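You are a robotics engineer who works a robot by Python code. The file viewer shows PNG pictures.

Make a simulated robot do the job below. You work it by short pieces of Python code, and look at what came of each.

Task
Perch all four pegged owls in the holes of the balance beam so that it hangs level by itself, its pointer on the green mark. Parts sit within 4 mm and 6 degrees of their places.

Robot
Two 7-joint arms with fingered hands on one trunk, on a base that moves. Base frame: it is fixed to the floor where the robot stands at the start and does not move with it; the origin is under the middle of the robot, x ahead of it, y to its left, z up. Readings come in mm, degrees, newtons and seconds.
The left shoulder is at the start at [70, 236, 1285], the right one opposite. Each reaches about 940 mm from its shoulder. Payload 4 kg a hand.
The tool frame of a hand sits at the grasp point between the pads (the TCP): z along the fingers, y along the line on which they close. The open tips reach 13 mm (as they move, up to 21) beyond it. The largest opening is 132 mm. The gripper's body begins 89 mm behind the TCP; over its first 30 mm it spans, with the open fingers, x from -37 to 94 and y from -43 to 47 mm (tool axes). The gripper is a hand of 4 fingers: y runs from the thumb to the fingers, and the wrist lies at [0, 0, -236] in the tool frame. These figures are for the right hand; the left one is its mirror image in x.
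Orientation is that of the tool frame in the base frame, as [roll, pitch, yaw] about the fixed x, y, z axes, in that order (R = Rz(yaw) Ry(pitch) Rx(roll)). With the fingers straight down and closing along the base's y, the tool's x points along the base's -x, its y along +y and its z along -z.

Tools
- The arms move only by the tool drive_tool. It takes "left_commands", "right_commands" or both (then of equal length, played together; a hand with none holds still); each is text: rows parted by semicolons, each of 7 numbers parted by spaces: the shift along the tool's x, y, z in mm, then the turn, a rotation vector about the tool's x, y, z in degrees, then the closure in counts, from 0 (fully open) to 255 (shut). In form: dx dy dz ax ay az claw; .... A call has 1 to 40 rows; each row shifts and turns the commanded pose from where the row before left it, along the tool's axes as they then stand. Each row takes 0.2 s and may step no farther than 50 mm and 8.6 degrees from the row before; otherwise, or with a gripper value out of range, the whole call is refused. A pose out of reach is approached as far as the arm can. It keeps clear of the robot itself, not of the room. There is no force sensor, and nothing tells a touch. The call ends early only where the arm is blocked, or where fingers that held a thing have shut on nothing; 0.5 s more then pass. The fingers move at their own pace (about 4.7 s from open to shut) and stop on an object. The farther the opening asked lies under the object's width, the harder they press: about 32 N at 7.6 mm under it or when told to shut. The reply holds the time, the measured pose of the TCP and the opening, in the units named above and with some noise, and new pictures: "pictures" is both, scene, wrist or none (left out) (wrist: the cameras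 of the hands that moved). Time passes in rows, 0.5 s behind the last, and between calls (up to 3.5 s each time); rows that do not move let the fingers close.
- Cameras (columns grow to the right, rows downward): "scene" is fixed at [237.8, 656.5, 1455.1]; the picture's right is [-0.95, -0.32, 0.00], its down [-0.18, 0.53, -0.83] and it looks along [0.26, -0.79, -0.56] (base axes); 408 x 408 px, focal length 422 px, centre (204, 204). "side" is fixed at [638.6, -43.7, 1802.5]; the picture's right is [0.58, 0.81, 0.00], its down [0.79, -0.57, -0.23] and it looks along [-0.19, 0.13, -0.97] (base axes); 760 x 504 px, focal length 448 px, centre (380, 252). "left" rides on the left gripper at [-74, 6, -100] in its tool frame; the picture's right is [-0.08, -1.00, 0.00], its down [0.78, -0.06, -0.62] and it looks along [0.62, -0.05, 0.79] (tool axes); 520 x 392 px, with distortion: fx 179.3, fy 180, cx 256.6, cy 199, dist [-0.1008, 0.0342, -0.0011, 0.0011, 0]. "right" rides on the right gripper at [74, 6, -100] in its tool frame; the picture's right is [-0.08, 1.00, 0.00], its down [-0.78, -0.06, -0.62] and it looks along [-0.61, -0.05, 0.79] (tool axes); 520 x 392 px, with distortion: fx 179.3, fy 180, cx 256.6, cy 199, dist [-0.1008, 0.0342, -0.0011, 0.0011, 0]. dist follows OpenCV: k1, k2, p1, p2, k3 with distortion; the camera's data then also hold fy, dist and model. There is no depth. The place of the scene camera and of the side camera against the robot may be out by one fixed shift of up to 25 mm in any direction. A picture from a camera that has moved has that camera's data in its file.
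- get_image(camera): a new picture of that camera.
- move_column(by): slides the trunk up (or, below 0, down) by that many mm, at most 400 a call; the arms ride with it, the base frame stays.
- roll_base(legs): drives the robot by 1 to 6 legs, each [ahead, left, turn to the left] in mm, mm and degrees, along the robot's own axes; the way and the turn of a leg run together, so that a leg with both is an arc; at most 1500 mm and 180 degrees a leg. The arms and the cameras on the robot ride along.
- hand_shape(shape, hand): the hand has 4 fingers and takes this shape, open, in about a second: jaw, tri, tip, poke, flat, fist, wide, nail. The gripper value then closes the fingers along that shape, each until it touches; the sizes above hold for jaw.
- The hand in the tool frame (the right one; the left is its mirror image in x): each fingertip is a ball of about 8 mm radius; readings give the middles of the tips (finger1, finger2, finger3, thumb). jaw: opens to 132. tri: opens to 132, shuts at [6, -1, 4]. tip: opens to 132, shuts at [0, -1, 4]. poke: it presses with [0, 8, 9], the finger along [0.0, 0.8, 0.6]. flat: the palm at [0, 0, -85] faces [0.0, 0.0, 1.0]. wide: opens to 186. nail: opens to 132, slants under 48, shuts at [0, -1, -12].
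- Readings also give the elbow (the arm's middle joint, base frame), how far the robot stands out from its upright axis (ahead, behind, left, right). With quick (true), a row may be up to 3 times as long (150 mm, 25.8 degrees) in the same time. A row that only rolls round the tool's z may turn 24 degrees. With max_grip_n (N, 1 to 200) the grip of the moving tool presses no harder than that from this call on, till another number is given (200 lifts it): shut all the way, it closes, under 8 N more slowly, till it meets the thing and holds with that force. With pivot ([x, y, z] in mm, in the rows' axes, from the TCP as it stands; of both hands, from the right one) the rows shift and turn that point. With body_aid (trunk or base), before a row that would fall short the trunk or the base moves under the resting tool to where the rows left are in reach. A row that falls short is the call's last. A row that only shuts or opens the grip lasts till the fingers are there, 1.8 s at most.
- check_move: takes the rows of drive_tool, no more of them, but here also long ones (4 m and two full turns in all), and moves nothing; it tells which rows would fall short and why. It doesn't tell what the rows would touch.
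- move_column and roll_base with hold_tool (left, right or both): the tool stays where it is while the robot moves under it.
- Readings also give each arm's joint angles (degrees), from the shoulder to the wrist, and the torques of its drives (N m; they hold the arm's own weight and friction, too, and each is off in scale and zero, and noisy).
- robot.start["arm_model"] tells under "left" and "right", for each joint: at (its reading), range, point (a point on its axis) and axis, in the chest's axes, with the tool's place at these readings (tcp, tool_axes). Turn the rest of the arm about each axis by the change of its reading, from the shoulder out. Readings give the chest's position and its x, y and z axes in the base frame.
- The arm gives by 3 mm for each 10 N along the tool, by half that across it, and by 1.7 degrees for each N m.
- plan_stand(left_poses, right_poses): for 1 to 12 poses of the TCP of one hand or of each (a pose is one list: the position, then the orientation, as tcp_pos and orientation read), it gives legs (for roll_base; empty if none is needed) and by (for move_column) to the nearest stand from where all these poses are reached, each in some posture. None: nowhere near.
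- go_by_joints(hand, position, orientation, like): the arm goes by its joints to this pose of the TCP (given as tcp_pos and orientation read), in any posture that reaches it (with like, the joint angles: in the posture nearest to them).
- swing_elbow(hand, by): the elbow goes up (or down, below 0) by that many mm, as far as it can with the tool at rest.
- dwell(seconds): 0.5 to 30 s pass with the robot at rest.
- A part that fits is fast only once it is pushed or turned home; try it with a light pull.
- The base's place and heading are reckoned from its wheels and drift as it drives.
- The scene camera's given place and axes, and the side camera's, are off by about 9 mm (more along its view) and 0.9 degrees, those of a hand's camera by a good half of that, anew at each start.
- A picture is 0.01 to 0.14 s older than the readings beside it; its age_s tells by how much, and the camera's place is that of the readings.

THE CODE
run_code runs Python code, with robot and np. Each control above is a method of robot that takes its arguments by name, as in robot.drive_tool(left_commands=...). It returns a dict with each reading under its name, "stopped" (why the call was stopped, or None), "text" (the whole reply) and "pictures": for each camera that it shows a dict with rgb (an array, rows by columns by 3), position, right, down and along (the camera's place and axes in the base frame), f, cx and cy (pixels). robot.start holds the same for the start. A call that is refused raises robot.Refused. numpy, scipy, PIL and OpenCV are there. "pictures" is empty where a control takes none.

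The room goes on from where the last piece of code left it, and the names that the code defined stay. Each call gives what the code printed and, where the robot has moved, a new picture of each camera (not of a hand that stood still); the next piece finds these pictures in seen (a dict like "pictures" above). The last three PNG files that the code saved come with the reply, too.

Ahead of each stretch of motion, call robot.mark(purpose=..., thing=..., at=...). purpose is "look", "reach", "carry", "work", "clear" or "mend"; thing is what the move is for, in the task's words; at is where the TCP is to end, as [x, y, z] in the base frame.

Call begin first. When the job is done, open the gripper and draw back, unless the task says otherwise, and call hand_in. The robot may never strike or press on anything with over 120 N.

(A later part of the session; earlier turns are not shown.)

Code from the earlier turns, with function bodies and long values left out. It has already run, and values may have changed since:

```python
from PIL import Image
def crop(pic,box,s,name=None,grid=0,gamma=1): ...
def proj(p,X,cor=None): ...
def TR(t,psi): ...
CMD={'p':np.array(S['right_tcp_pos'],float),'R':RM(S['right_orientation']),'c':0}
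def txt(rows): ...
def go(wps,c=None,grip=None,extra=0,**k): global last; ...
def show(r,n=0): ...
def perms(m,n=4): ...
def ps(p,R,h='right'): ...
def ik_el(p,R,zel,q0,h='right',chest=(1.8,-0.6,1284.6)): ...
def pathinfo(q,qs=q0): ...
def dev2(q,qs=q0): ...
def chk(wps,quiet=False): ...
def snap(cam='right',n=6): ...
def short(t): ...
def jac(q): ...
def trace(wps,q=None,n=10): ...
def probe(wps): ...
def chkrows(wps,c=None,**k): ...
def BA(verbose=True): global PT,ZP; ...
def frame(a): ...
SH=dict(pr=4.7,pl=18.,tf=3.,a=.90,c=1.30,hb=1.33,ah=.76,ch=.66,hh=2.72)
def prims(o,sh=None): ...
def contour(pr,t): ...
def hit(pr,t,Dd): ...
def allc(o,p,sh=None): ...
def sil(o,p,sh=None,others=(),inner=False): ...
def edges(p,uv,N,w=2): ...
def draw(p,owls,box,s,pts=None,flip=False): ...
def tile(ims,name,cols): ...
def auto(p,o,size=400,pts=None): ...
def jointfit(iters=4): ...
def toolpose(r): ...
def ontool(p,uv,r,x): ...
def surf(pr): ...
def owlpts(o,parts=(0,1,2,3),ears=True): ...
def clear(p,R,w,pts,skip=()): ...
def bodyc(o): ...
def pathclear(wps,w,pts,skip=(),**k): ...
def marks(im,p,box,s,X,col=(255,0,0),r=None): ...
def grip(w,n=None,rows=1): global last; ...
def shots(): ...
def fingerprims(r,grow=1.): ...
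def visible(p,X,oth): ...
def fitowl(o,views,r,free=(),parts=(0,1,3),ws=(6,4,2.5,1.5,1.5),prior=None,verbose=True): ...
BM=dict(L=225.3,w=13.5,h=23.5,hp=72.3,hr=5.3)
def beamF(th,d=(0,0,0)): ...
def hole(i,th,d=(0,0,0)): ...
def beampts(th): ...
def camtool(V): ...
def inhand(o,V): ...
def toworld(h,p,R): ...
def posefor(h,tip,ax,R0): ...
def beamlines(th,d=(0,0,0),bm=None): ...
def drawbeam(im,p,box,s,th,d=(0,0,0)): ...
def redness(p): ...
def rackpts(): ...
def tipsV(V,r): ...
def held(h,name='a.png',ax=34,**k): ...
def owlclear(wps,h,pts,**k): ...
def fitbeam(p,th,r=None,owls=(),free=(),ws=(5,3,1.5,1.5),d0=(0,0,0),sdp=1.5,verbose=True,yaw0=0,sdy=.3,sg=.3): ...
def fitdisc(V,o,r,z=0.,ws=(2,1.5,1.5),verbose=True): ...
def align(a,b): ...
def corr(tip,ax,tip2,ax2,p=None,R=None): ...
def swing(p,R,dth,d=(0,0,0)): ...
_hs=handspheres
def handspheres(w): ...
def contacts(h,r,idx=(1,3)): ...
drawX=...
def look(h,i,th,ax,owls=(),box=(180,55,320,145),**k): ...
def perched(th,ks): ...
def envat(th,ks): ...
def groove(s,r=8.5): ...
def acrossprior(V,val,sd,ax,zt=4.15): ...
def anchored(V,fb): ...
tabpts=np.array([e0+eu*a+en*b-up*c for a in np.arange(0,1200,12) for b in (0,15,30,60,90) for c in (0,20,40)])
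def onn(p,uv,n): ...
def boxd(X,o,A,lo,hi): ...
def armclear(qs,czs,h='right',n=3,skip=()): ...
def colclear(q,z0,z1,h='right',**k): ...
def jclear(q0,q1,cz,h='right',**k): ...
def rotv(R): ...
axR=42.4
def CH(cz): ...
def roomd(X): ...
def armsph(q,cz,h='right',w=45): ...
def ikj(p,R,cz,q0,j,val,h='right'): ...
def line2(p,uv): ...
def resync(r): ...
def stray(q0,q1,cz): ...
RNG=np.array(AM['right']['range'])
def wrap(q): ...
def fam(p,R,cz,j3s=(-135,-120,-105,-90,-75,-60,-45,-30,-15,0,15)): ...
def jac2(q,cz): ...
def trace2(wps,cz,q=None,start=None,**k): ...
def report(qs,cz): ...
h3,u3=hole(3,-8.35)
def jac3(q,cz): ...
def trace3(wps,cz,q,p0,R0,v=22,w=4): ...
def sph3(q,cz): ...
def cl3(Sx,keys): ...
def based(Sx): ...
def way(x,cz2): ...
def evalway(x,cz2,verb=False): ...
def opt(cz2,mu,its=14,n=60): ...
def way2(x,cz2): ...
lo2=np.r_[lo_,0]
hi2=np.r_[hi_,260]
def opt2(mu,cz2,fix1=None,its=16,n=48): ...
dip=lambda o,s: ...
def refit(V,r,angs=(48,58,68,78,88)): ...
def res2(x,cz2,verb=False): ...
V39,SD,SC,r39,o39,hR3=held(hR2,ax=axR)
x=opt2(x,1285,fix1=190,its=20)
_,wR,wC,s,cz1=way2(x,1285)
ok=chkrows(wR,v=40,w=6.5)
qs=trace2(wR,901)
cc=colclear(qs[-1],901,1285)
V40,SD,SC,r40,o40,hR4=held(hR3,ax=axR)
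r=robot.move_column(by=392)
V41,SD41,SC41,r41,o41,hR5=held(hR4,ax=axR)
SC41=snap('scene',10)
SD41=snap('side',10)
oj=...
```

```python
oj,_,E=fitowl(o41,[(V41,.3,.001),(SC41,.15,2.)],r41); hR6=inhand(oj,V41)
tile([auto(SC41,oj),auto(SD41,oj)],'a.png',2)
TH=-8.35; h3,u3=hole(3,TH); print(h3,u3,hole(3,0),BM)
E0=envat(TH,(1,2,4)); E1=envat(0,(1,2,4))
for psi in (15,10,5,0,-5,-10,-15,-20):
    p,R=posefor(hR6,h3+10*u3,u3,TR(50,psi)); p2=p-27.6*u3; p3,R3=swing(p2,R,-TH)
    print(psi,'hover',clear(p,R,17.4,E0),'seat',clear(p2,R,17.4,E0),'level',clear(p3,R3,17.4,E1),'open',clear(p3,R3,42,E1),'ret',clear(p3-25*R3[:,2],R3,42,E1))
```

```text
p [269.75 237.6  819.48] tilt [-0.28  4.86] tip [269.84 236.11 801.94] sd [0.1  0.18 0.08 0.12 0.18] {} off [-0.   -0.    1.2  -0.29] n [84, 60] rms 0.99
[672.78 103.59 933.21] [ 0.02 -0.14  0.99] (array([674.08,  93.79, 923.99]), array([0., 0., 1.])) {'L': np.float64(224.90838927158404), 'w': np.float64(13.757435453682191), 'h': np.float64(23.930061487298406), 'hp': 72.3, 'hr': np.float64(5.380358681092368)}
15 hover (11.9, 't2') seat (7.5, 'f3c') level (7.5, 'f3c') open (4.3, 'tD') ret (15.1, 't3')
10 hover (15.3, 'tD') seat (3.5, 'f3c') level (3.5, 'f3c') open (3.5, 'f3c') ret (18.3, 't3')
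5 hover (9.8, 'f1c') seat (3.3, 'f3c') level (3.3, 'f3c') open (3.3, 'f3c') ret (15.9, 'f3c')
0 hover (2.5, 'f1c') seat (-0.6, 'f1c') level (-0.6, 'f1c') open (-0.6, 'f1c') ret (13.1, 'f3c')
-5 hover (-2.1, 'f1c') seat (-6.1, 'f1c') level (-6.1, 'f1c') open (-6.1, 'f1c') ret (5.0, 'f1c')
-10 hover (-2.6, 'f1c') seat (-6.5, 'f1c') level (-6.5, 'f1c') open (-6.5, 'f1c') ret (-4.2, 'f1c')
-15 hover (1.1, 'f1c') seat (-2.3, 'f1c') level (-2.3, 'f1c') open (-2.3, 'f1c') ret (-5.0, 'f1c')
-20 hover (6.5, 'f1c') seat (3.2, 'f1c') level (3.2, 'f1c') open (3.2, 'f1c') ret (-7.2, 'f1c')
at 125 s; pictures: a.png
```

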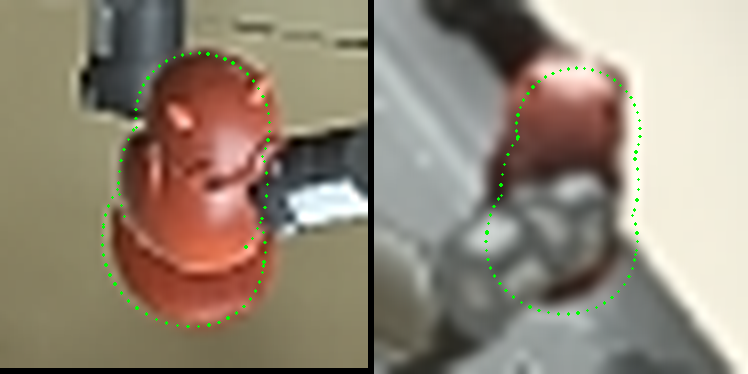

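```python
def hs2(w):
    Sx,lab=_hs(w); keep=[i for i,l in enumerate(lab) if l[:2] not in('f1','f3')]; Sx=list(Sx[keep]); lab=[lab[i] for i in keep]; k=np.clip((w-17)/15,0,1)
    for n,x in (('f1',23.5),('f3',-23.5)):
        e=np.array([x,94.5+8.5*k,-5-7*k]); b=np.array([x,27,-90.7])
        for s in np.linspace(0,1,14): Sx.append(np.r_[b+(e-b)*s,11-2.5*s]); lab.append(n+'c')
    return np.array(Sx),lab
def parts(p,R,w,pts):
    Sx,lab=hs2(w); C=p+Sx[:,:3]@R.T; d=np.linalg.norm(C[:,None]-pts[None],axis=2).min(1)-Sx[:,3]; lab=np.array(lab); out=[]
    for g in (('t',),('f1','f3'),('p','b','c','n','w')):
        m=np.array([l.startswith(g) for l in lab]); out.append('%s %.0f'%(lab[m][d[m].argmin()],d[m].min()))
    return ' '.join(out)
for psi in (12,16,20,25,30,35,40,50,60,70):
    p,R=posefor(hR6,h3+10*u3,u3,TR(50,psi)); p2=p-27.6*u3; p3,R3=swing(p2,R,-TH)
    print(psi,'| hover',parts(p,R,17.4,E0),'| seat',parts(p2,R,17.4,E0),'| level',parts(p3,R3,17.4,E1),'| open',parts(p3,R3,35,E1),'| ret',parts(p3-25*R3[:,2],R3,35,E1))
crop(SC41['rgb'] if False else SC41,(20,100,160,300),5).save('a.png') if False else Image.fromarray(SC41['rgb'].astype(np.uint8)).crop((20,100,160,300)).resize((700,1000),Image.LANCZOS).save('a.png')
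```

```text
12 | hover tD 14 f1c 21 box 58 | seat tD 14 f3c 10 box 58 | level tD 14 f3c 10 box 58 | open tD 8 f3c 5 box 58 | ret t3 20 f3c 23 box 76
16 | hover t2 11 f3c 25 palm 56 | seat t2 11 f3c 12 palm 56 | level t2 11 f3c 12 palm 56 | open tD 6 f3c 8 palm 56 | ret tD 17 f3c 29 box 72
20 | hover t2 8 f3c 27 palm 52 | seat t2 7 f3c 14 palm 52 | level t2 7 f3c 14 palm 52 | open t2 4 f3c 14 palm 52 | ret tD 13 f3c 35 box 68
25 | hover t2 4 f3c 30 palm 48 | seat t2 2 f3c 19 palm 47 | level t2 2 f3c 19 palm 47 | open t2 0 f3c 21 palm 47 | ret tD 9 f3c 43 box 64
30 | hover t2 -1 f3c 36 palm 43 | seat t2 -2 f3c 26 palm 43 | level t2 -2 f3c 26 palm 43 | open t2 -4 f3c 29 palm 43 | ret tD 4 f3c 51 box 59
35 | hover t2 -5 f3c 42 palm 38 | seat t2 -6 f3c 33 palm 38 | level t2 -6 f3c 33 palm 38 | open t2 -7 f3c 37 palm 38 | ret tD 0 f3c 60 box 55
40 | hover t2 -9 f3c 49 palm 34 | seat t2 -9 f3c 40 palm 34 | level t2 -9 f3c 40 palm 34 | open t2 -9 f3c 46 palm 34 | ret t2 -4 f3c 69 palm 50
50 | hover t2 -9 f3c 54 palm 23 | seat t2 -9 f3c 54 palm 23 | level t2 -9 f3c 54 palm 23 | open t2 -8 f3c 54 palm 23 | ret tD -10 f3c 62 palm 39
60 | hover tP -5 f3c 45 palm 12 | seat tP -5 f3c 45 palm 12 | level tP -5 f3c 45 palm 12 | open tP -6 f3c 45 palm 12 | ret tD -9 f3c 53 palm 29
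70 | hover tP -10 f3c 36 palm 2 | seat t1 -10 f3c 36 palm 2 | level t1 -9 f3c 36 palm 2 | open t1 -9 f3c 36 palm 2 | ret t2 -3 f3c 43 palm 15
at 125 s; pictures: a.png
```

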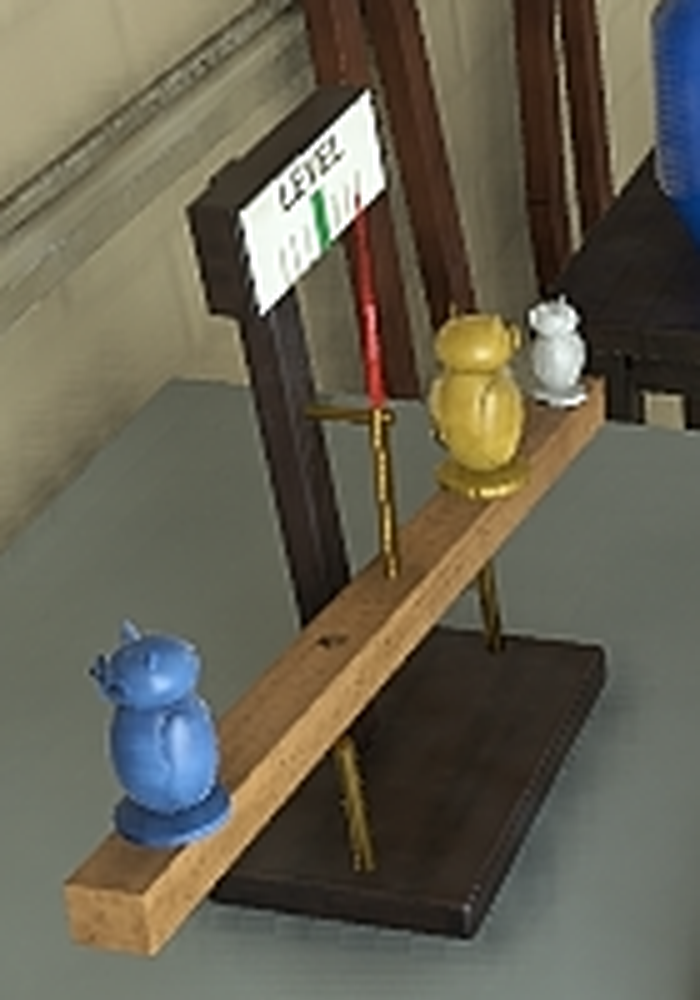

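```python
pH,RH=posefor(hR6,h3+11*u3,u3,TR(50,18)); print(pH)
wC=[(np.array([305,225,935.]),TR(48,66)),(np.array([570,105,1030.]),TR(51,27)),(pH+np.array([-12,-5,14.]),RH),(pH,RH)]
Eall=np.r_[E0,tabpts]
ok=chkrows(wC,v=32,w=5); pc=pathclear(wC,17.4,Eall); oc=owlclear(wC[:3],hR6,Eall); qs=trace2(wC,1292); print(ok,pc,oc); print(qs[-1].round(0),np.minimum(qs-RNG[:,0],RNG[:,1]-qs).min(0).round(0))
p2=pH-28.6*u3; p3,R3=swing(p2,RH,-TH); ok2=short(chk(wC+[(p2,RH),(p3,R3),(p3-80*R3[:,2],R3)],True)); print(ok2)
assert ok=='ok' and ok2=='ok' and pc[0]>7 and oc[0]>12
robot.mark(purpose='carry',thing='red owl',at=[round(float(v)) for v in p3])
r=go(wC,v=32,w=5)
V42,SD42,SC42,r42,o42,hR7,fb42=look(hR6,3,TH,axR,owls=perched(TH,(1,2,4)))
```

```text
[ 669.38   91.54 1005.32]
ok (9.5, 't2', [669.0, 92.0, 1005.0]) (25.3, [657.0, 87.0, 1019.0])
[  90.   45. -109.  110.  -22.  -34.   32.] [ 74.  63.  23.   1.  50.  67. 130.]
ok
rows 19 t 129.5 stop None tcp [668.2, 90.9, 1007.9] cmd [ 669.38   91.54 1005.32] dR [ 0.01 -0.44 -0.01] w 17.4
  tips [[23.6, 94.7, -6.3], [-0.1, 16.6, 4.8], [-23.6, 94.3, -4.4], [0.4, -19.5, 4.1]] 
  q [90.1, 45.7, -108.6, 111.0, -22.1, -34.9, 32.1] tau [19.41, 0.14, 11.71, 0.3, 1.55, -0.24, 0.07] elbow [334.3, -281.0, 1284.2] chest [2.9, 182.3, 1293.0]
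p [669.32  99.22 964.02] tilt [ 4.04 -7.34] tip [668.09 101.48 946.61] sd [0.22 0.09 0.07 0.35 0.16] {} off [-0. -0.] n [85] rms 1.0
in hand [32.95 -2.15 29.75] [-82.     3.76 -57.12] pinch [-1.82 -0.55  5.53] turn 3.43
  tip 1 axial 42.1 radial 17.3 across -1.6
  tip 3 axial 40.7 radial 19.1 across -2.4
beam th,d,yaw [-8.48  1.15  1.05  0.64  0.1 ] sd [0.04 0.17 0.17 0.13 0.05] n 183 rms 0.45
[673.84 104.99 934.01] tip-hole (s,n,up) [-0.83 -6.16 12.86] lean [0.64 3.03]
at 130 s; pictures: scene, right, side, a.png, b.png
```

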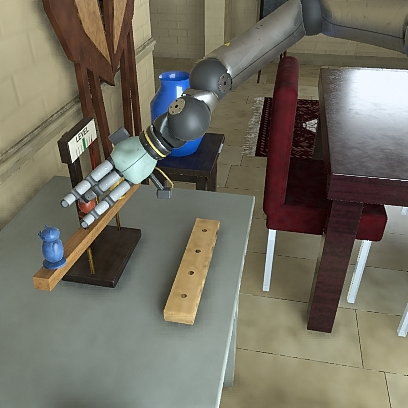

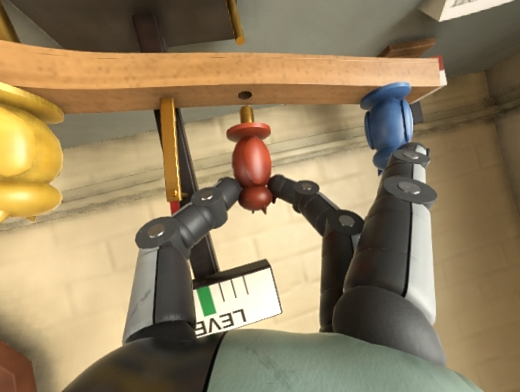

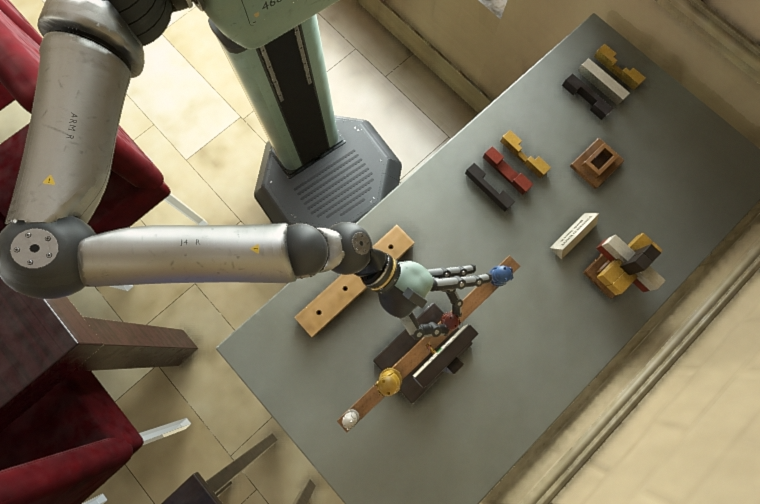

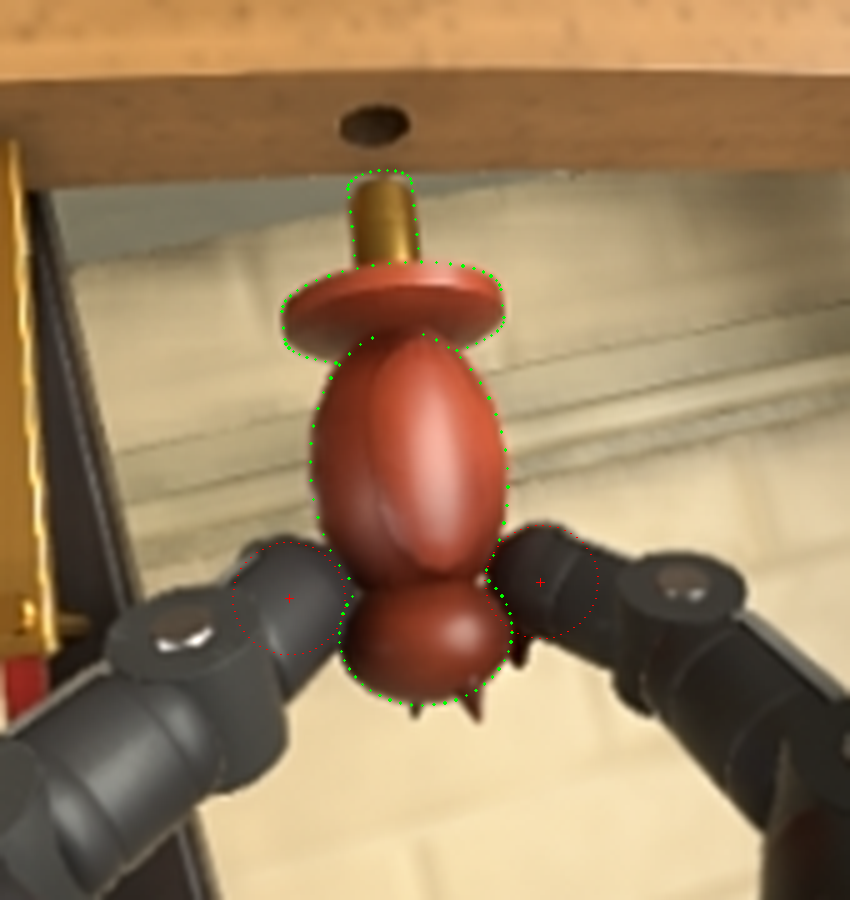

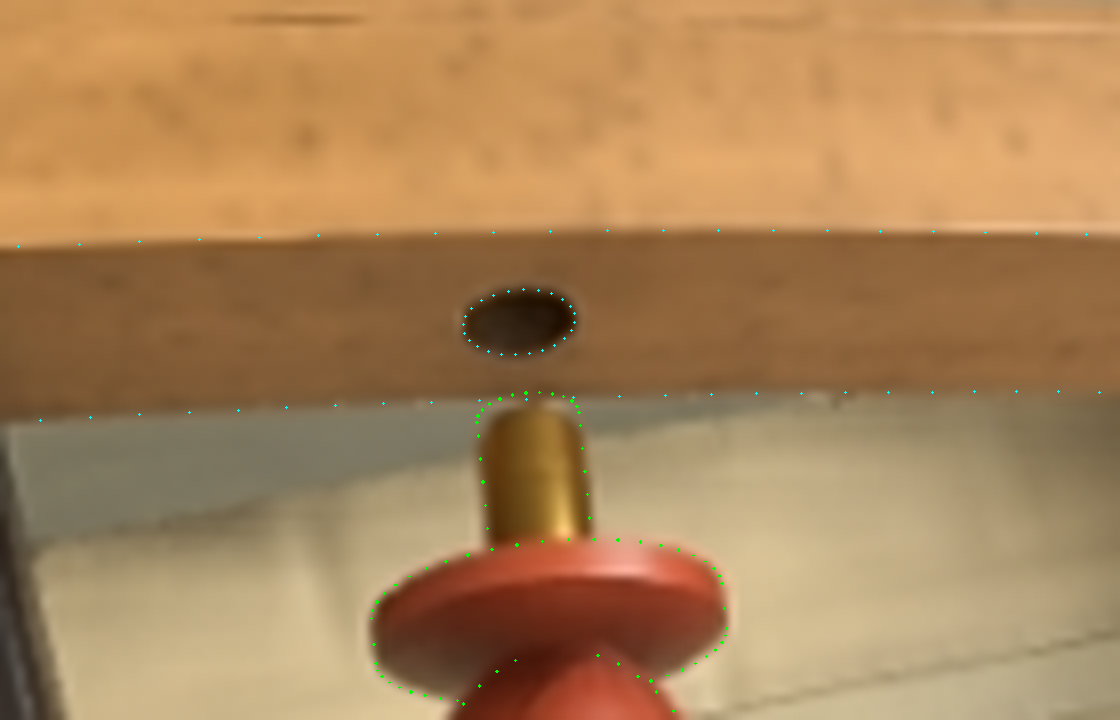

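```python
SD42=snap('side',12); SC42=snap('scene',12); W42=anchored(V42,fb42); th42=fb42['x'][0]; hN,uN=hole(3,th42); F42=beamF(th42)[1]
def rep(o,W,name):
    h=inhand(o,W); tip=o['p']-SH['pl']*o['ax']; d=np.array([0,0,4.45])-h['p']
    print(name,'rel %.1f'%np.degrees(np.arctan2(-h['ax'][0],-h['ax'][2])),'across %.1f'%(d@np.cross([0,1,0],h['ax'])),'tip',(tip-hN)@F42,'flange',(o['p']-hN)@F42,'lean',np.degrees(o['ax']@F42)[:2])
oa=toworld(hR7,*camtool(W42)); ob=toworld(hR6,*camtool(W42)); rep(oa,W42,'fit'); rep(ob,W42,'as before')
for parts_ in ((0,1,3),(1,3),(1,),(0,1,2,3)):
    o,_,E=fitowl(ob,[(W42,.3,.001)],r42,parts=parts_,ws=(2,1.5,1.2,1.2),verbose=False); rep(o,W42,str(parts_))
    o,_,E=fitowl(ob,[(W42,.3,.001)],r42,parts=parts_,ws=(2,1.5,1.2,1.2),verbose=False,prior=acrossprior(W42,-.7,.1,axR)); rep(o,W42,'   prior')
oj,_,E=fitowl(ob,[(W42,.3,.001),(SD42,.15,.3)],r42,ws=(2,1.5,1.2,1.2)); rep(oj,W42,'side')
oj2,_,E=fitowl(ob,[(W42,.3,.001),(SD42,.15,.3),(SC42,.15,.3)],r42,ws=(2,1.5,1.2,1.2)); rep(oj2,W42,'side+scene')
Xb=beamlines(th42,(0,0,0),BM)[0]
for P_,n in ((SD42,'a.png'),(SC42,'b.png')):
    u=proj(P_,(oj2['p']+5*oj2['ax'])[None])[0].astype(int); box=(u[0]-24,u[1]-24,u[0]+24,u[1]+24)
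    tile([draw(P_,[],box,14),drawX(draw(P_,[oj2],box,14),P_,box,14,Xb)],n,2)
```

```text
fit rel 55.1 across -1.9 tip [-0.82 -6.17 12.86] flange [-0.63 -5.24 30.44] lean [0.63 3.02]
as before rel 51.7 across -1.5 tip [ 0.04 -3.12 12.77] flange [ 0.09 -3.23 30.37] lean [ 0.18 -0.38]
(0, 1, 3) rel 55.1 across -2.0 tip [-0.82 -6.08 12.84] flange [-0.62 -5.17 30.42] lean [0.66 2.96]
   prior rel 51.3 across -0.5 tip [-0.38 -3.67 12.9 ] flange [-0.39 -3.9  30.5 ] lean [-0.02 -0.74]
(1, 3) rel 55.8 across -2.0 tip [-0.81 -6.76 12.91] flange [-0.62 -5.64 30.48] lean [0.6  3.66]
   prior rel 55.4 across -0.6 tip [-0.96 -7.78 13.27] flange [-0.8  -6.76 30.84] lean [0.51 3.32]
(1,) rel 55.5 across -3.8 tip [-0.67 -4.69 12.05] flange [-0.41 -3.67 29.62] lean [0.86 3.34]
   prior rel 56.0 across -0.5 tip [-1.   -8.46 13.54] flange [-0.81 -7.26 31.1 ] lean [0.62 3.91]
(0, 1, 2, 3) rel 55.1 across -1.9 tip [-0.84 -6.11 12.81] flange [-0.64 -5.2  30.39] lean [0.66 2.98]
   prior rel 51.2 across -0.5 tip [-0.38 -3.58 12.8 ] flange [-0.4  -3.83 30.4 ] lean [-0.06 -0.83]
p [667.94  97.88 963.37] tilt [ 4.96 -6.9 ] tip [666.42 100.   945.96] sd [0.18 0.08 0.06 0.2  0.13] {} off [0.   0.   0.01 0.37] n [85, 36] rms 1.08
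side rel 56.2 across -2.4 tip [-0.97 -6.78 12.88] flange [-0.68 -5.55 30.44] lean [0.94 4.  ]
p [668.41  97.99 963.29] tilt [ 4.28 -6.92] tip [667.1  100.11 945.87] sd [0.18 0.08 0.06 0.21 0.14] {} off [-0.   -0.   -0.08  0.07 -0.61 -0.07] n [83, 36, 14] rms 1.1
side+scene rel 55.5 across -2.4 tip [-0.96 -6.09 12.78] flange [-0.65 -5.07 30.35] lean [1.02 3.33]
at 130 s; pictures: a.png, b.png
```

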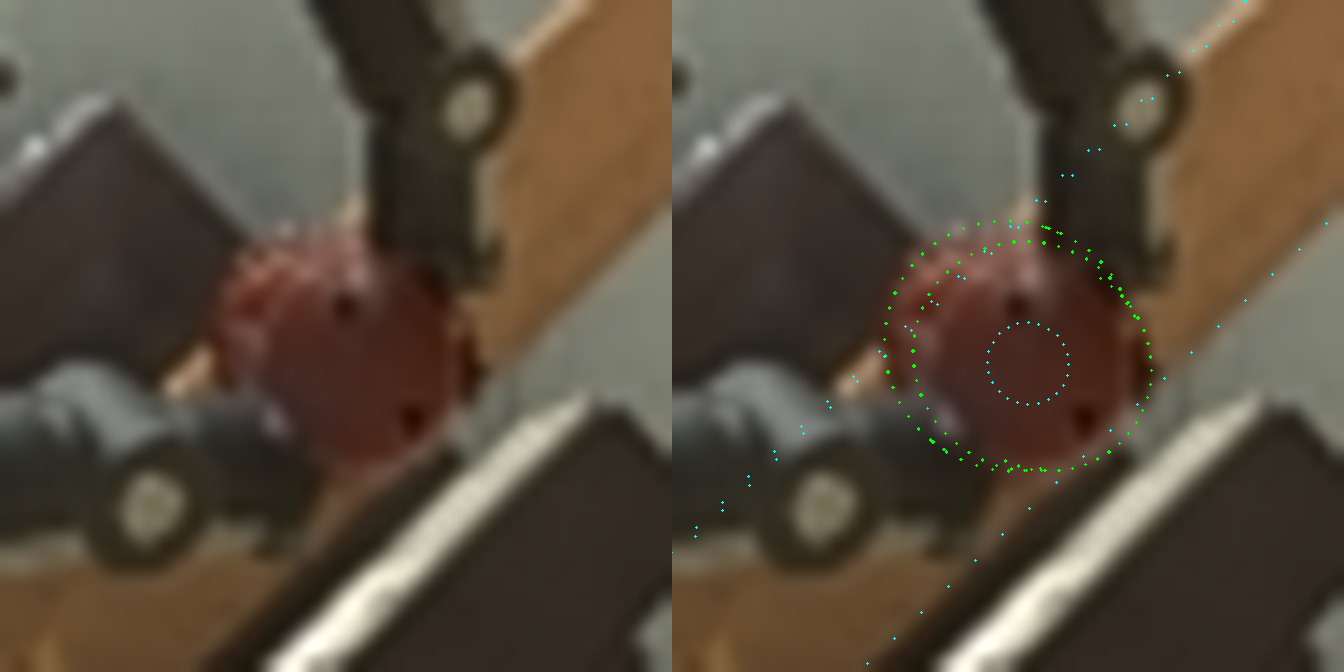

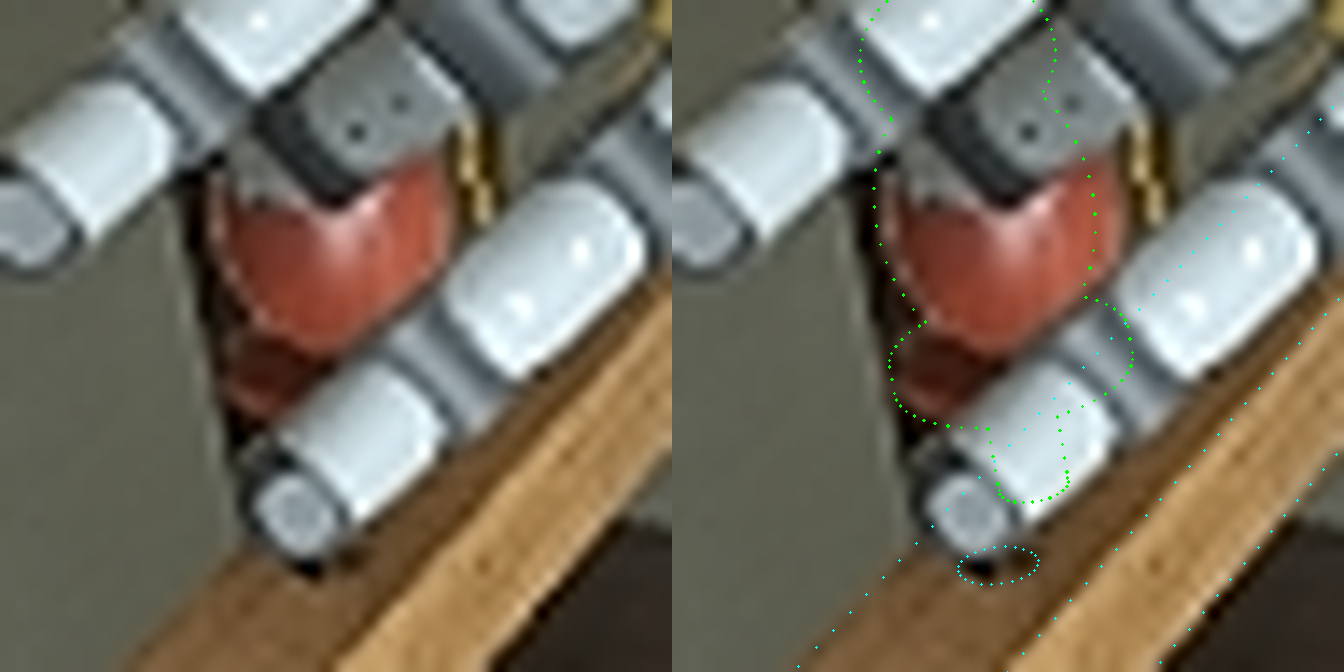

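```python
for P_ in (SD42,SC42):
    try: fitbeam(P_,th42,r42,perched(th42,(1,2,4))+[oj2],ws=(2,1.5,1.5),sdy=.01,sg=.15)
    except Exception as e: print(e)
d=F42@np.array([.85,5.9,0]); w=[(CMD['p']+d-7*uN,CMD['R']),(CMD['p']+d-16*uN,CMD['R'])]
print(parts(w[-1][0],CMD['R'],17.4,E0))
r=go(w,v=4)
V43,SD43,SC43,r43,o43,hR8,fb43=look(hR7,3,th42,axR,owls=perched(th42,(1,2,4)),parts=(1,3))
```

```text
beam th,d,yaw [-8.09  0.47  0.45 -2.1  -0.  ] sd [0.29 0.1  0.68 0.44 0.01] n 171 rms 1.27
beam th,d,yaw [-8.41 -0.76  0.29  1.1  -0.  ] sd [0.03 0.53 0.56 0.64 0.01] n 175 rms 0.72
t2 5 f3c 14 palm 49
rows 8 t 131.4 stop None tcp [673.8, 96.3, 993.1] cmd [674.81  95.49 989.62] dR [-0.06 -0.34 -0.09] w 17.4
  tips [[23.6, 94.7, -6.3], [-0.1, 16.6, 4.8], [-23.6, 94.3, -4.4], [0.4, -19.5, 4.1]] 
  q [88.2, 44.2, -109.0, 108.6, -19.8, -34.9, 30.4] tau [19.68, -0.48, 11.32, 0.78, 1.71, -0.26, 0.01] elbow [342.1, -274.0, 1277.7] chest [3.0, 182.4, 1293.0]
p [676.29 102.61 948.79] tilt [ 5.2  -6.79] tip [674.69 104.69 931.39] sd [0.28 0.12 0.07 0.41 0.2 ] {} off [-0. -0.] n [60] rms 0.84
in hand [33.51 -2.09 29.01] [-83.32   3.87 -55.15] pinch [-1.82 -0.45  5.63] turn 1.36
  tip 1 axial 42.1 radial 17.2 across -1.6
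  tip 3 axial 40.7 radial 19.2 across -2.5
beam th,d,yaw [-8.25  2.45  1.49  0.78  0.02] sd [0.06 0.18 0.73 0.14 0.09] n 156 rms 0.52
[675.24 105.   933.86] tip-hole (s,n,up) [-0.59 -0.58 -2.41] lean [0.78 4.26]
at 131 s; pictures: scene, right, side, a.png, b.png
```

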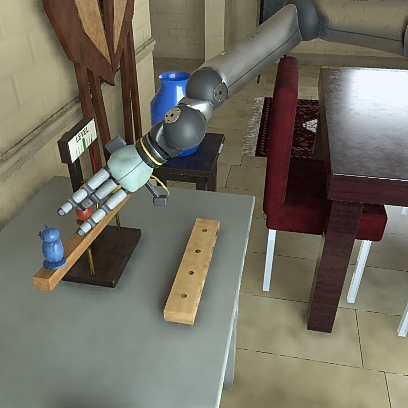

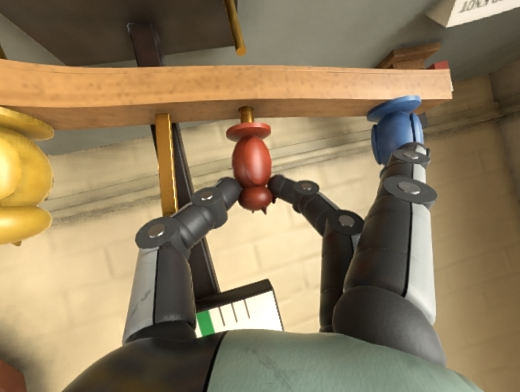

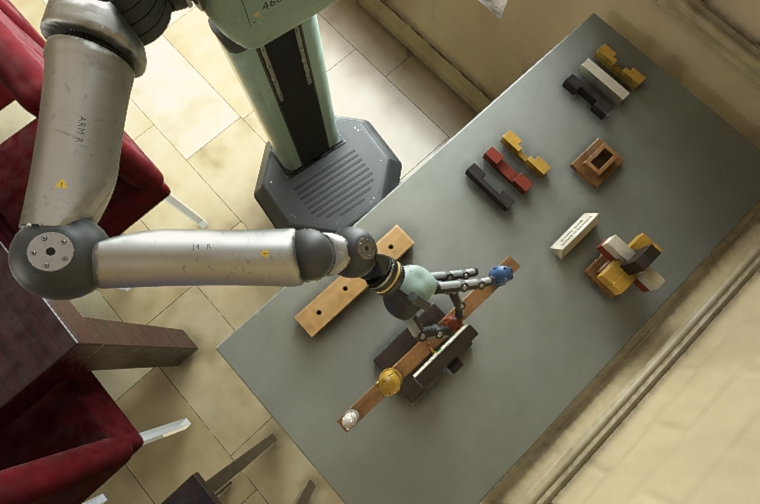

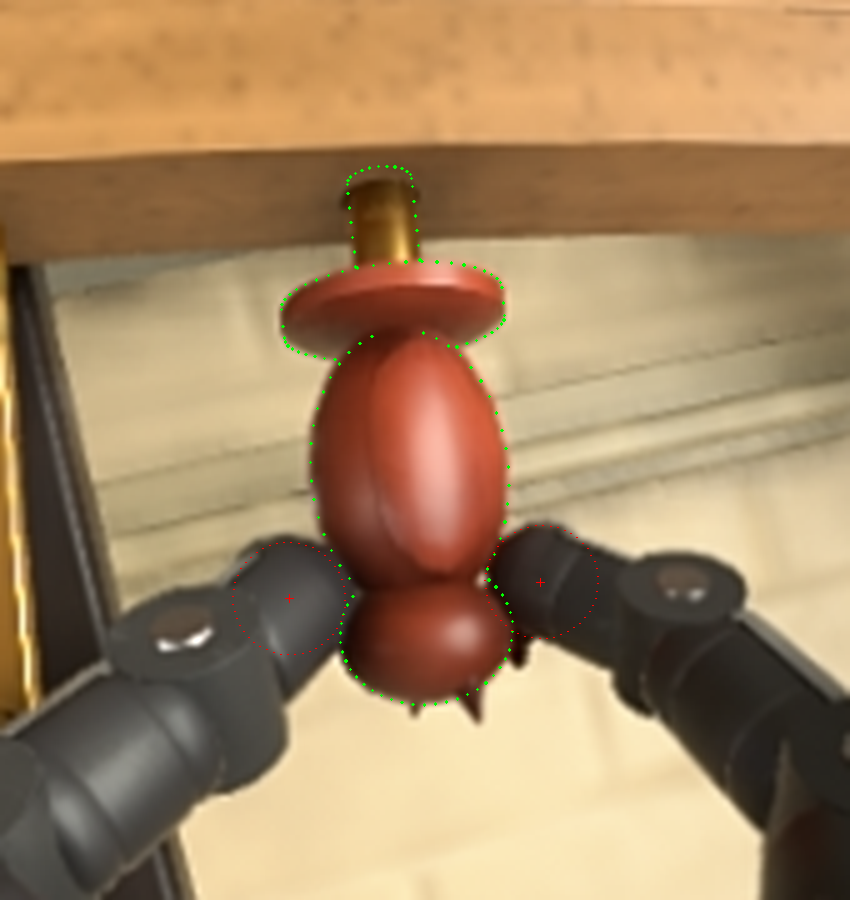

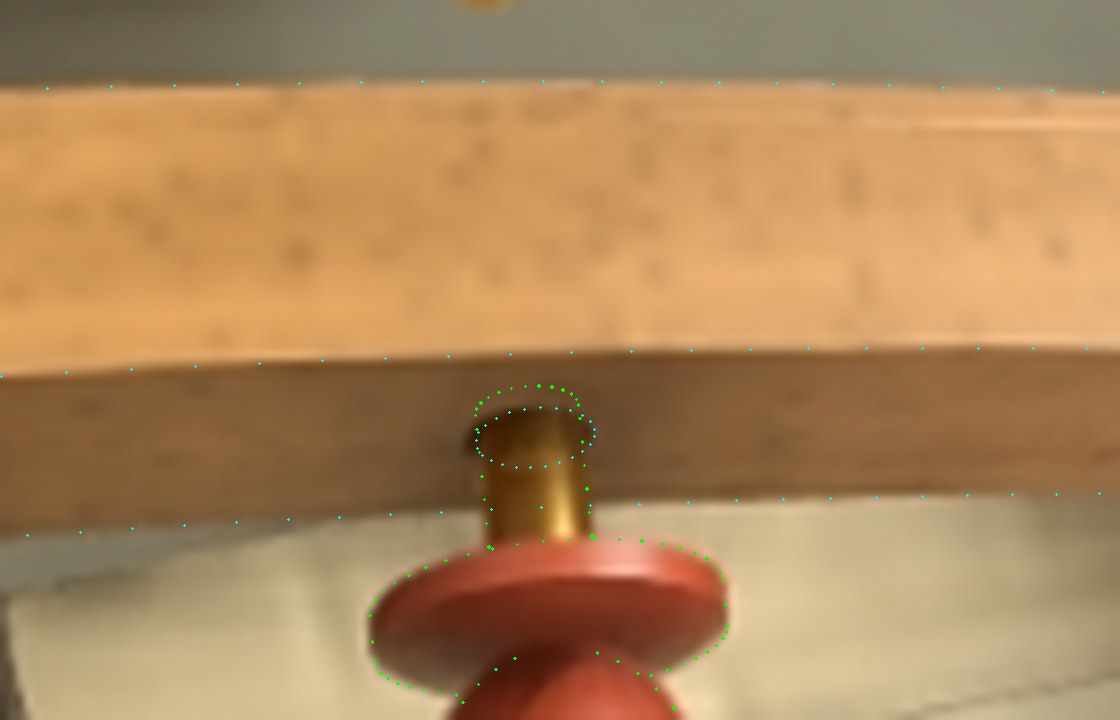

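```python
w=[(CMD['p']+F42@[0,-.3,-3.5],CMD['R']),(CMD['p']+F42@[-.4,-2.6,-11.5],CMD['R'])]
r=go(w,v=4)
V44,SD44,SC44,r44,o44,hR9,fb44=look(hR8,3,fb43['x'][0],axR,owls=perched(th42,(1,2,4)),parts=(1,3))
```

```text
rows 5 t 132.7 stop None tcp [670.4, 96.3, 981.0] cmd [672.06  96.44 978.19] dR [-0.06 -0.34 -0.09] w 17.4
  tips [[23.6, 94.7, -6.3], [-0.1, 16.6, 4.8], [-23.6, 94.3, -4.4], [0.4, -19.5, 4.1]] 
  q [86.7, 44.0, -109.5, 108.3, -17.7, -35.6, 28.9] tau [20.34, 0.44, 11.79, 1.1, 1.59, -0.22, -0.02] elbow [339.8, -276.0, 1267.6] chest [3.1, 182.4, 1293.0]
p [672.84 103.88 936.13] tilt [ 4.02 -7.18] tip [671.6  106.09 918.72] sd [0.26 0.11 0.07 0.39 0.2 ] {} off [-0. -0.] n [60] rms 0.88
in hand [32.96 -2.18 29.78] [-81.95   3.93 -57.18] pinch [-1.79 -0.51  5.54] turn 1.4
  tip 1 axial 42.1 radial 17.2 across -1.6
  tip 3 axial 40.7 radial 19.1 across -2.4
beam th,d,yaw [-8.4   1.33  0.59 -0.15  0.25] sd [0.05 0.18 0.74 0.13 0.09] n 161 rms 0.46
[673.92 104.78 933.12] tip-hole (s,n,up) [ -0.52  -2.13 -14.48] lean [0.71 3.04]
at 133 s; pictures: scene, right, side, a.png, b.png
```

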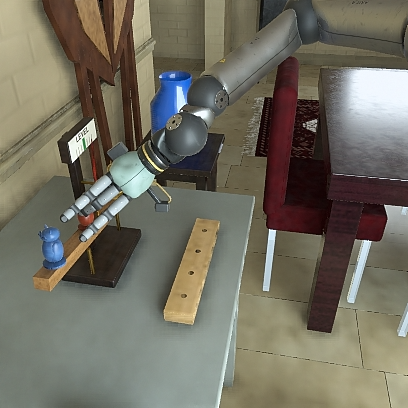

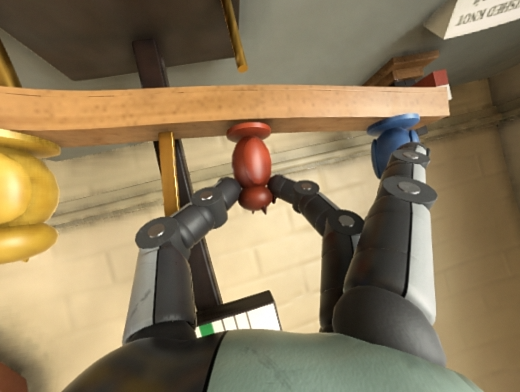

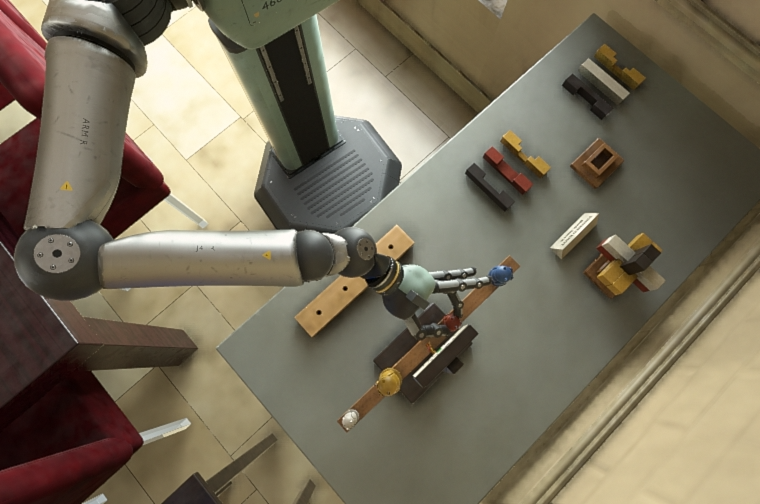

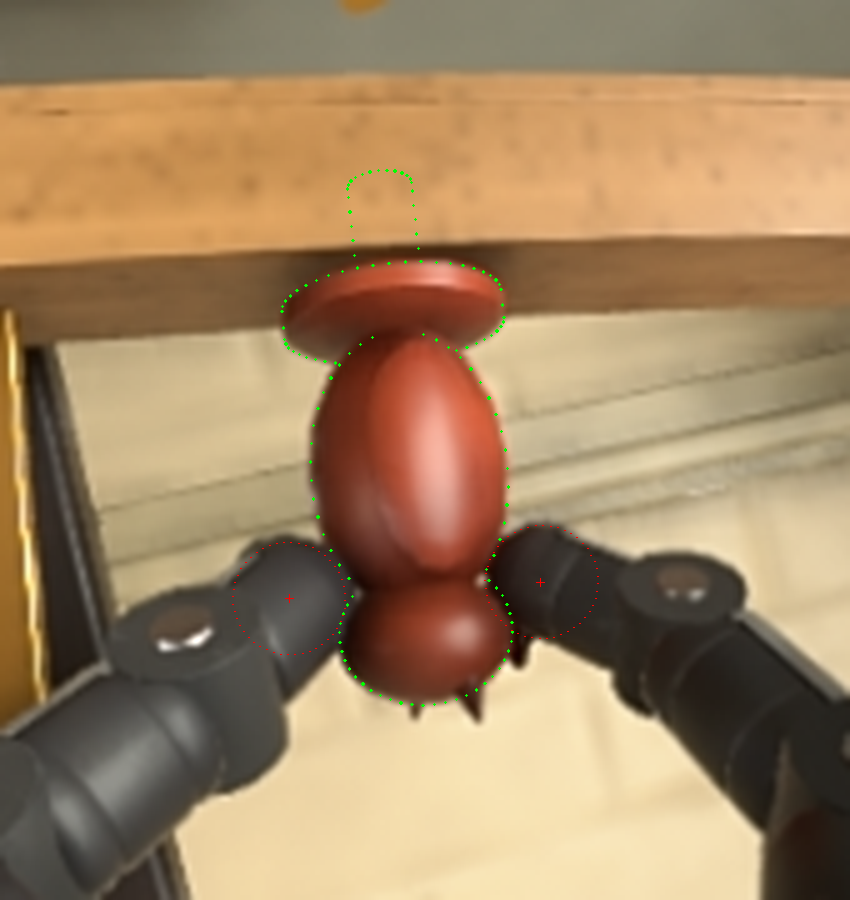

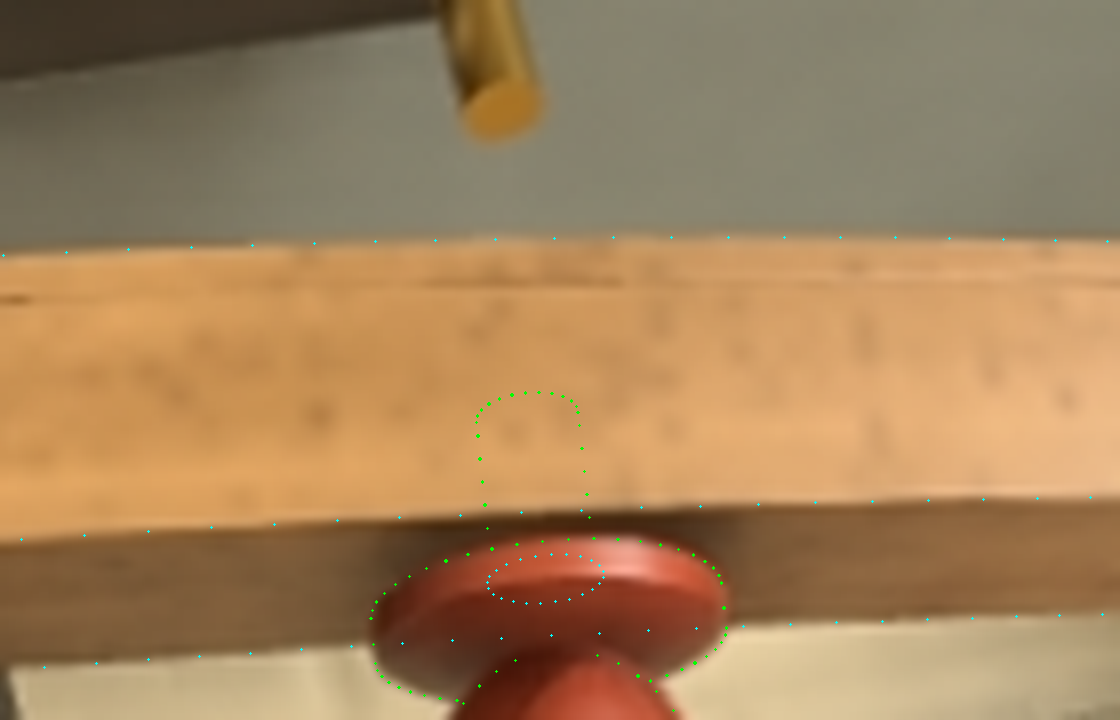

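```python
dp=fb44['x'][1:4]+CMD['p']-camtool(V44)[0]; print(dp)
p2=CMD['p']+F42@[0,0,-3.6]; w=[(p2,CMD['R'])]+[swing(p2,CMD['R'],a,dp) for a in (4.1,8.2)]
print(chkrows(w,v=3.5,w=1.8))
r=go(w,v=3.5,w=1.8)
V45,SD45,SC45,r45,o45,hR10,fb45=look(hR9,3,0,axR,owls=perched(0,(1,2,4)),parts=(1,3))
```

```text
[ 2.87  0.   -1.97]
ok
rows 9 t 134.8 stop None tcp [669.8, 94.1, 968.7] cmd [672.45  93.55 965.99] dR [-0.04 -0.45 -0.14] w 17.6
  tips [[23.6, 94.7, -6.3], [-0.1, 16.6, 4.8], [-23.6, 94.3, -4.4], [0.4, -19.5, 4.1]] 
  q [88.7, 40.5, -111.7, 107.8, -22.9, -40.6, 29.0] tau [18.88, 0.14, 10.83, 0.99, 1.45, -0.23, 0.04] elbow [354.3, -255.6, 1272.2] chest [3.1, 183.0, 1292.4]
p [673.56  95.06 925.47] tilt [2.34 0.32] tip [672.85  94.96 907.88] sd [0.26 0.11 0.08 0.35 0.18] {} off [-0. -0.] n [60] rms 0.92
in hand [32.43 -2.   29.64] [-81.4   3.1 -58. ] pinch [-2.09 -0.68  5.04] turn 0.74
  tip 1 axial 41.5 radial 17.4 across -1.3
  tip 3 axial 40.3 radial 18.9 across -2.2
beam th,d,yaw [-0.42  1.11  1.71  1.25  0.08] sd [0.05 0.18 0.75 0.1  0.09] n 155 rms 0.47
[675.08  96.19 925.66] tip-hole (s,n,up) [ -1.06  -2.38 -17.77] lean [0.43 2.36]
at 135 s; pictures: scene, right, side, a.png, b.png
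```

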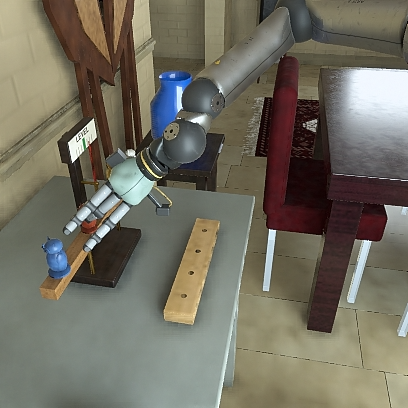

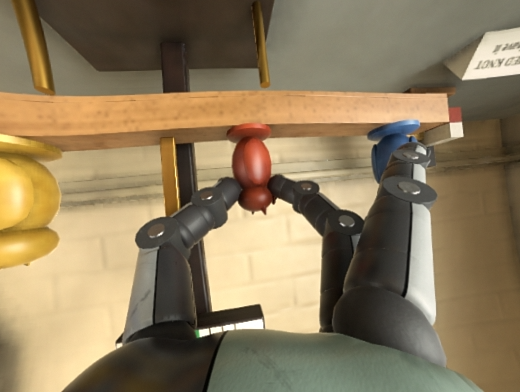

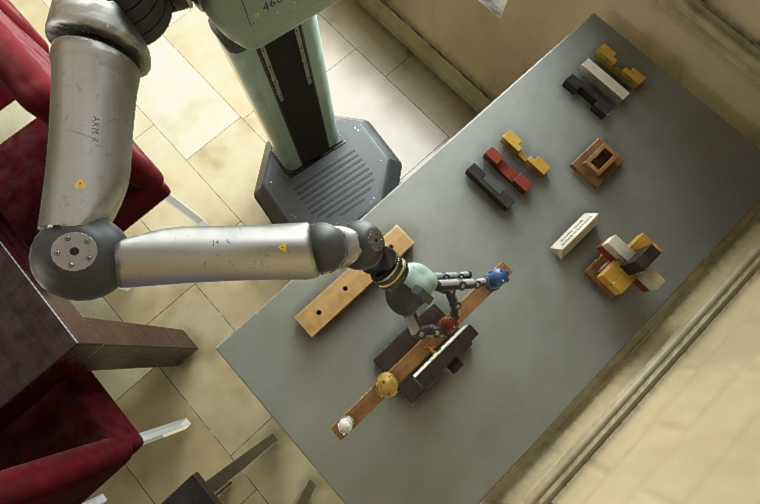

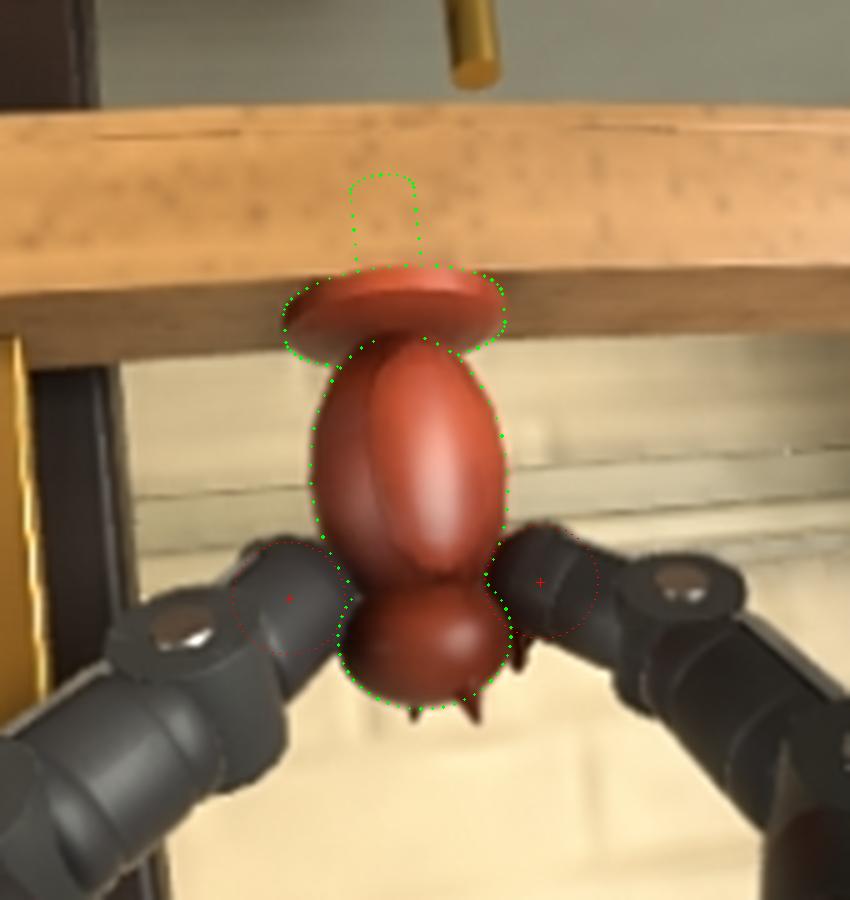

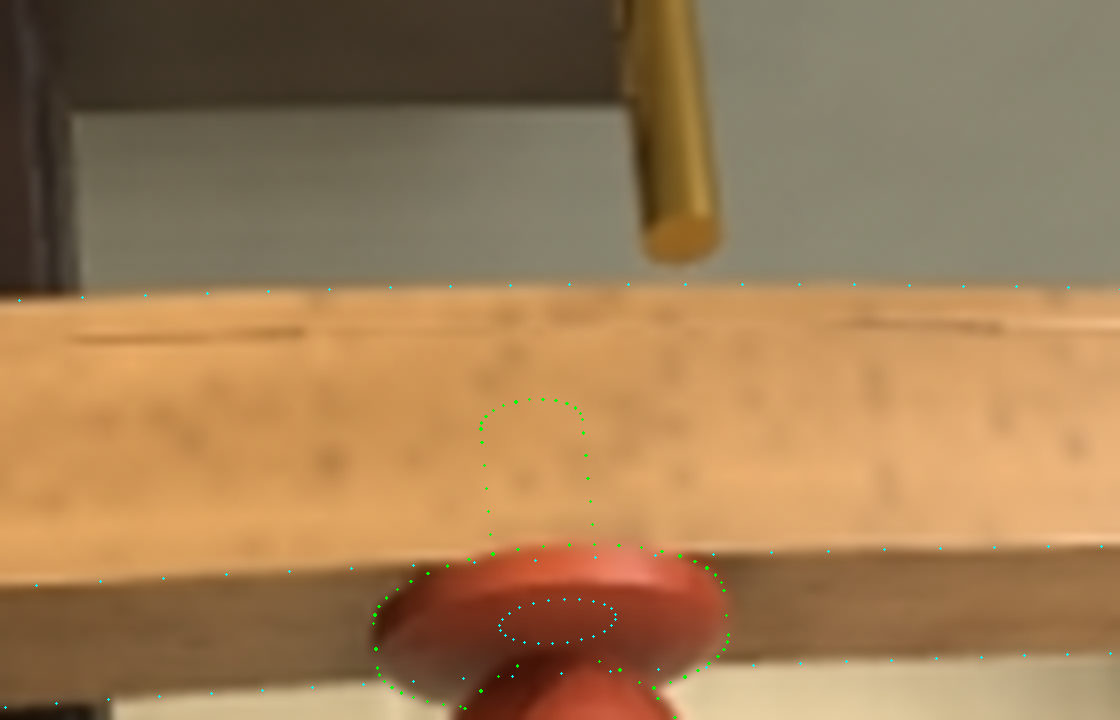

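```python
pa=CMD['p']-dp; Ra=CMD['R']; Er=owlpts(perched(0,(3,))[0])
for s_ in (0,5,10,20,40): print(s_,parts(pa-s_*Ra[:,2],Ra,34,E1),'| red',clear(pa-s_*Ra[:,2],Ra,34,Er))
pE=CMD['p']-Ra[:,2]*70+np.array([-95,-20,30.])
robot.mark(purpose='clear',thing='red owl',at=[round(float(v)) for v in pE])
r=grip(34)
V46,SD46,SC46,r46,o46,hR11,fb46=look(hR10,3,0,axR,owls=perched(0,(1,2,4)),parts=(1,3))
```

```text
0 t2 7 f3c 10 palm 54 | red (5.1, 't3')
5 tD 8 f3c 13 palm 57 | red (5.4, 't3')
10 tD 9 f3c 17 box 60 | red (6.1, 'f2c')
20 tD 14 f3c 26 box 67 | red (9.9, 'f2c')
40 t3 23 f3c 45 box 81 | red (23.2, 'f2c')
rows 0 t 136.5 stop None tcp [669.8, 94.1, 968.4] cmd [672.45  93.55 965.99] dR [ 0.02 -0.44 -0.06] w 32.1
  tips [[23.1, 98.9, -9.1], [0.4, 24.8, 6.2], [-23.1, 99.9, -10.9], [-0.6, -25.6, 4.0]] 
  q [88.6, 40.5, -111.7, 107.8, -22.9, -40.6, 29.0] tau [19.46, 0.29, 10.79, 0.51, 1.3, -0.25, 0.06] elbow [354.3, -255.6, 1272.2] chest [3.1, 183.0, 1292.4]
p [673.27  94.59 925.39] tilt [2.53 0.55] tip [672.49  94.43 907.81] sd [0.28 0.12 0.08 0.36 0.16] {} off [ 0. -0.] n [74] rms 0.99
in hand [32.49 -2.35 29.28] [-81.62   3.44 -57.67] pinch [-2.12 -0.89  4.83] turn 0.3
  tip 1 axial 40.4 radial 25.8 across -0.3
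  tip 3 axial 40.8 radial 24.7 across -1.6
beam th,d,yaw [-0.17  1.32  1.61  1.38  0.1 ] sd [0.05 0.18 0.75 0.1  0.09] n 154 rms 0.43
[675.32  95.82 925.54] tip-hole (s,n,up) [ -1.06  -2.99 -17.73] lean [0.38 2.58]
at 137 s; pictures: scene, right, side, a.png, b.png
```

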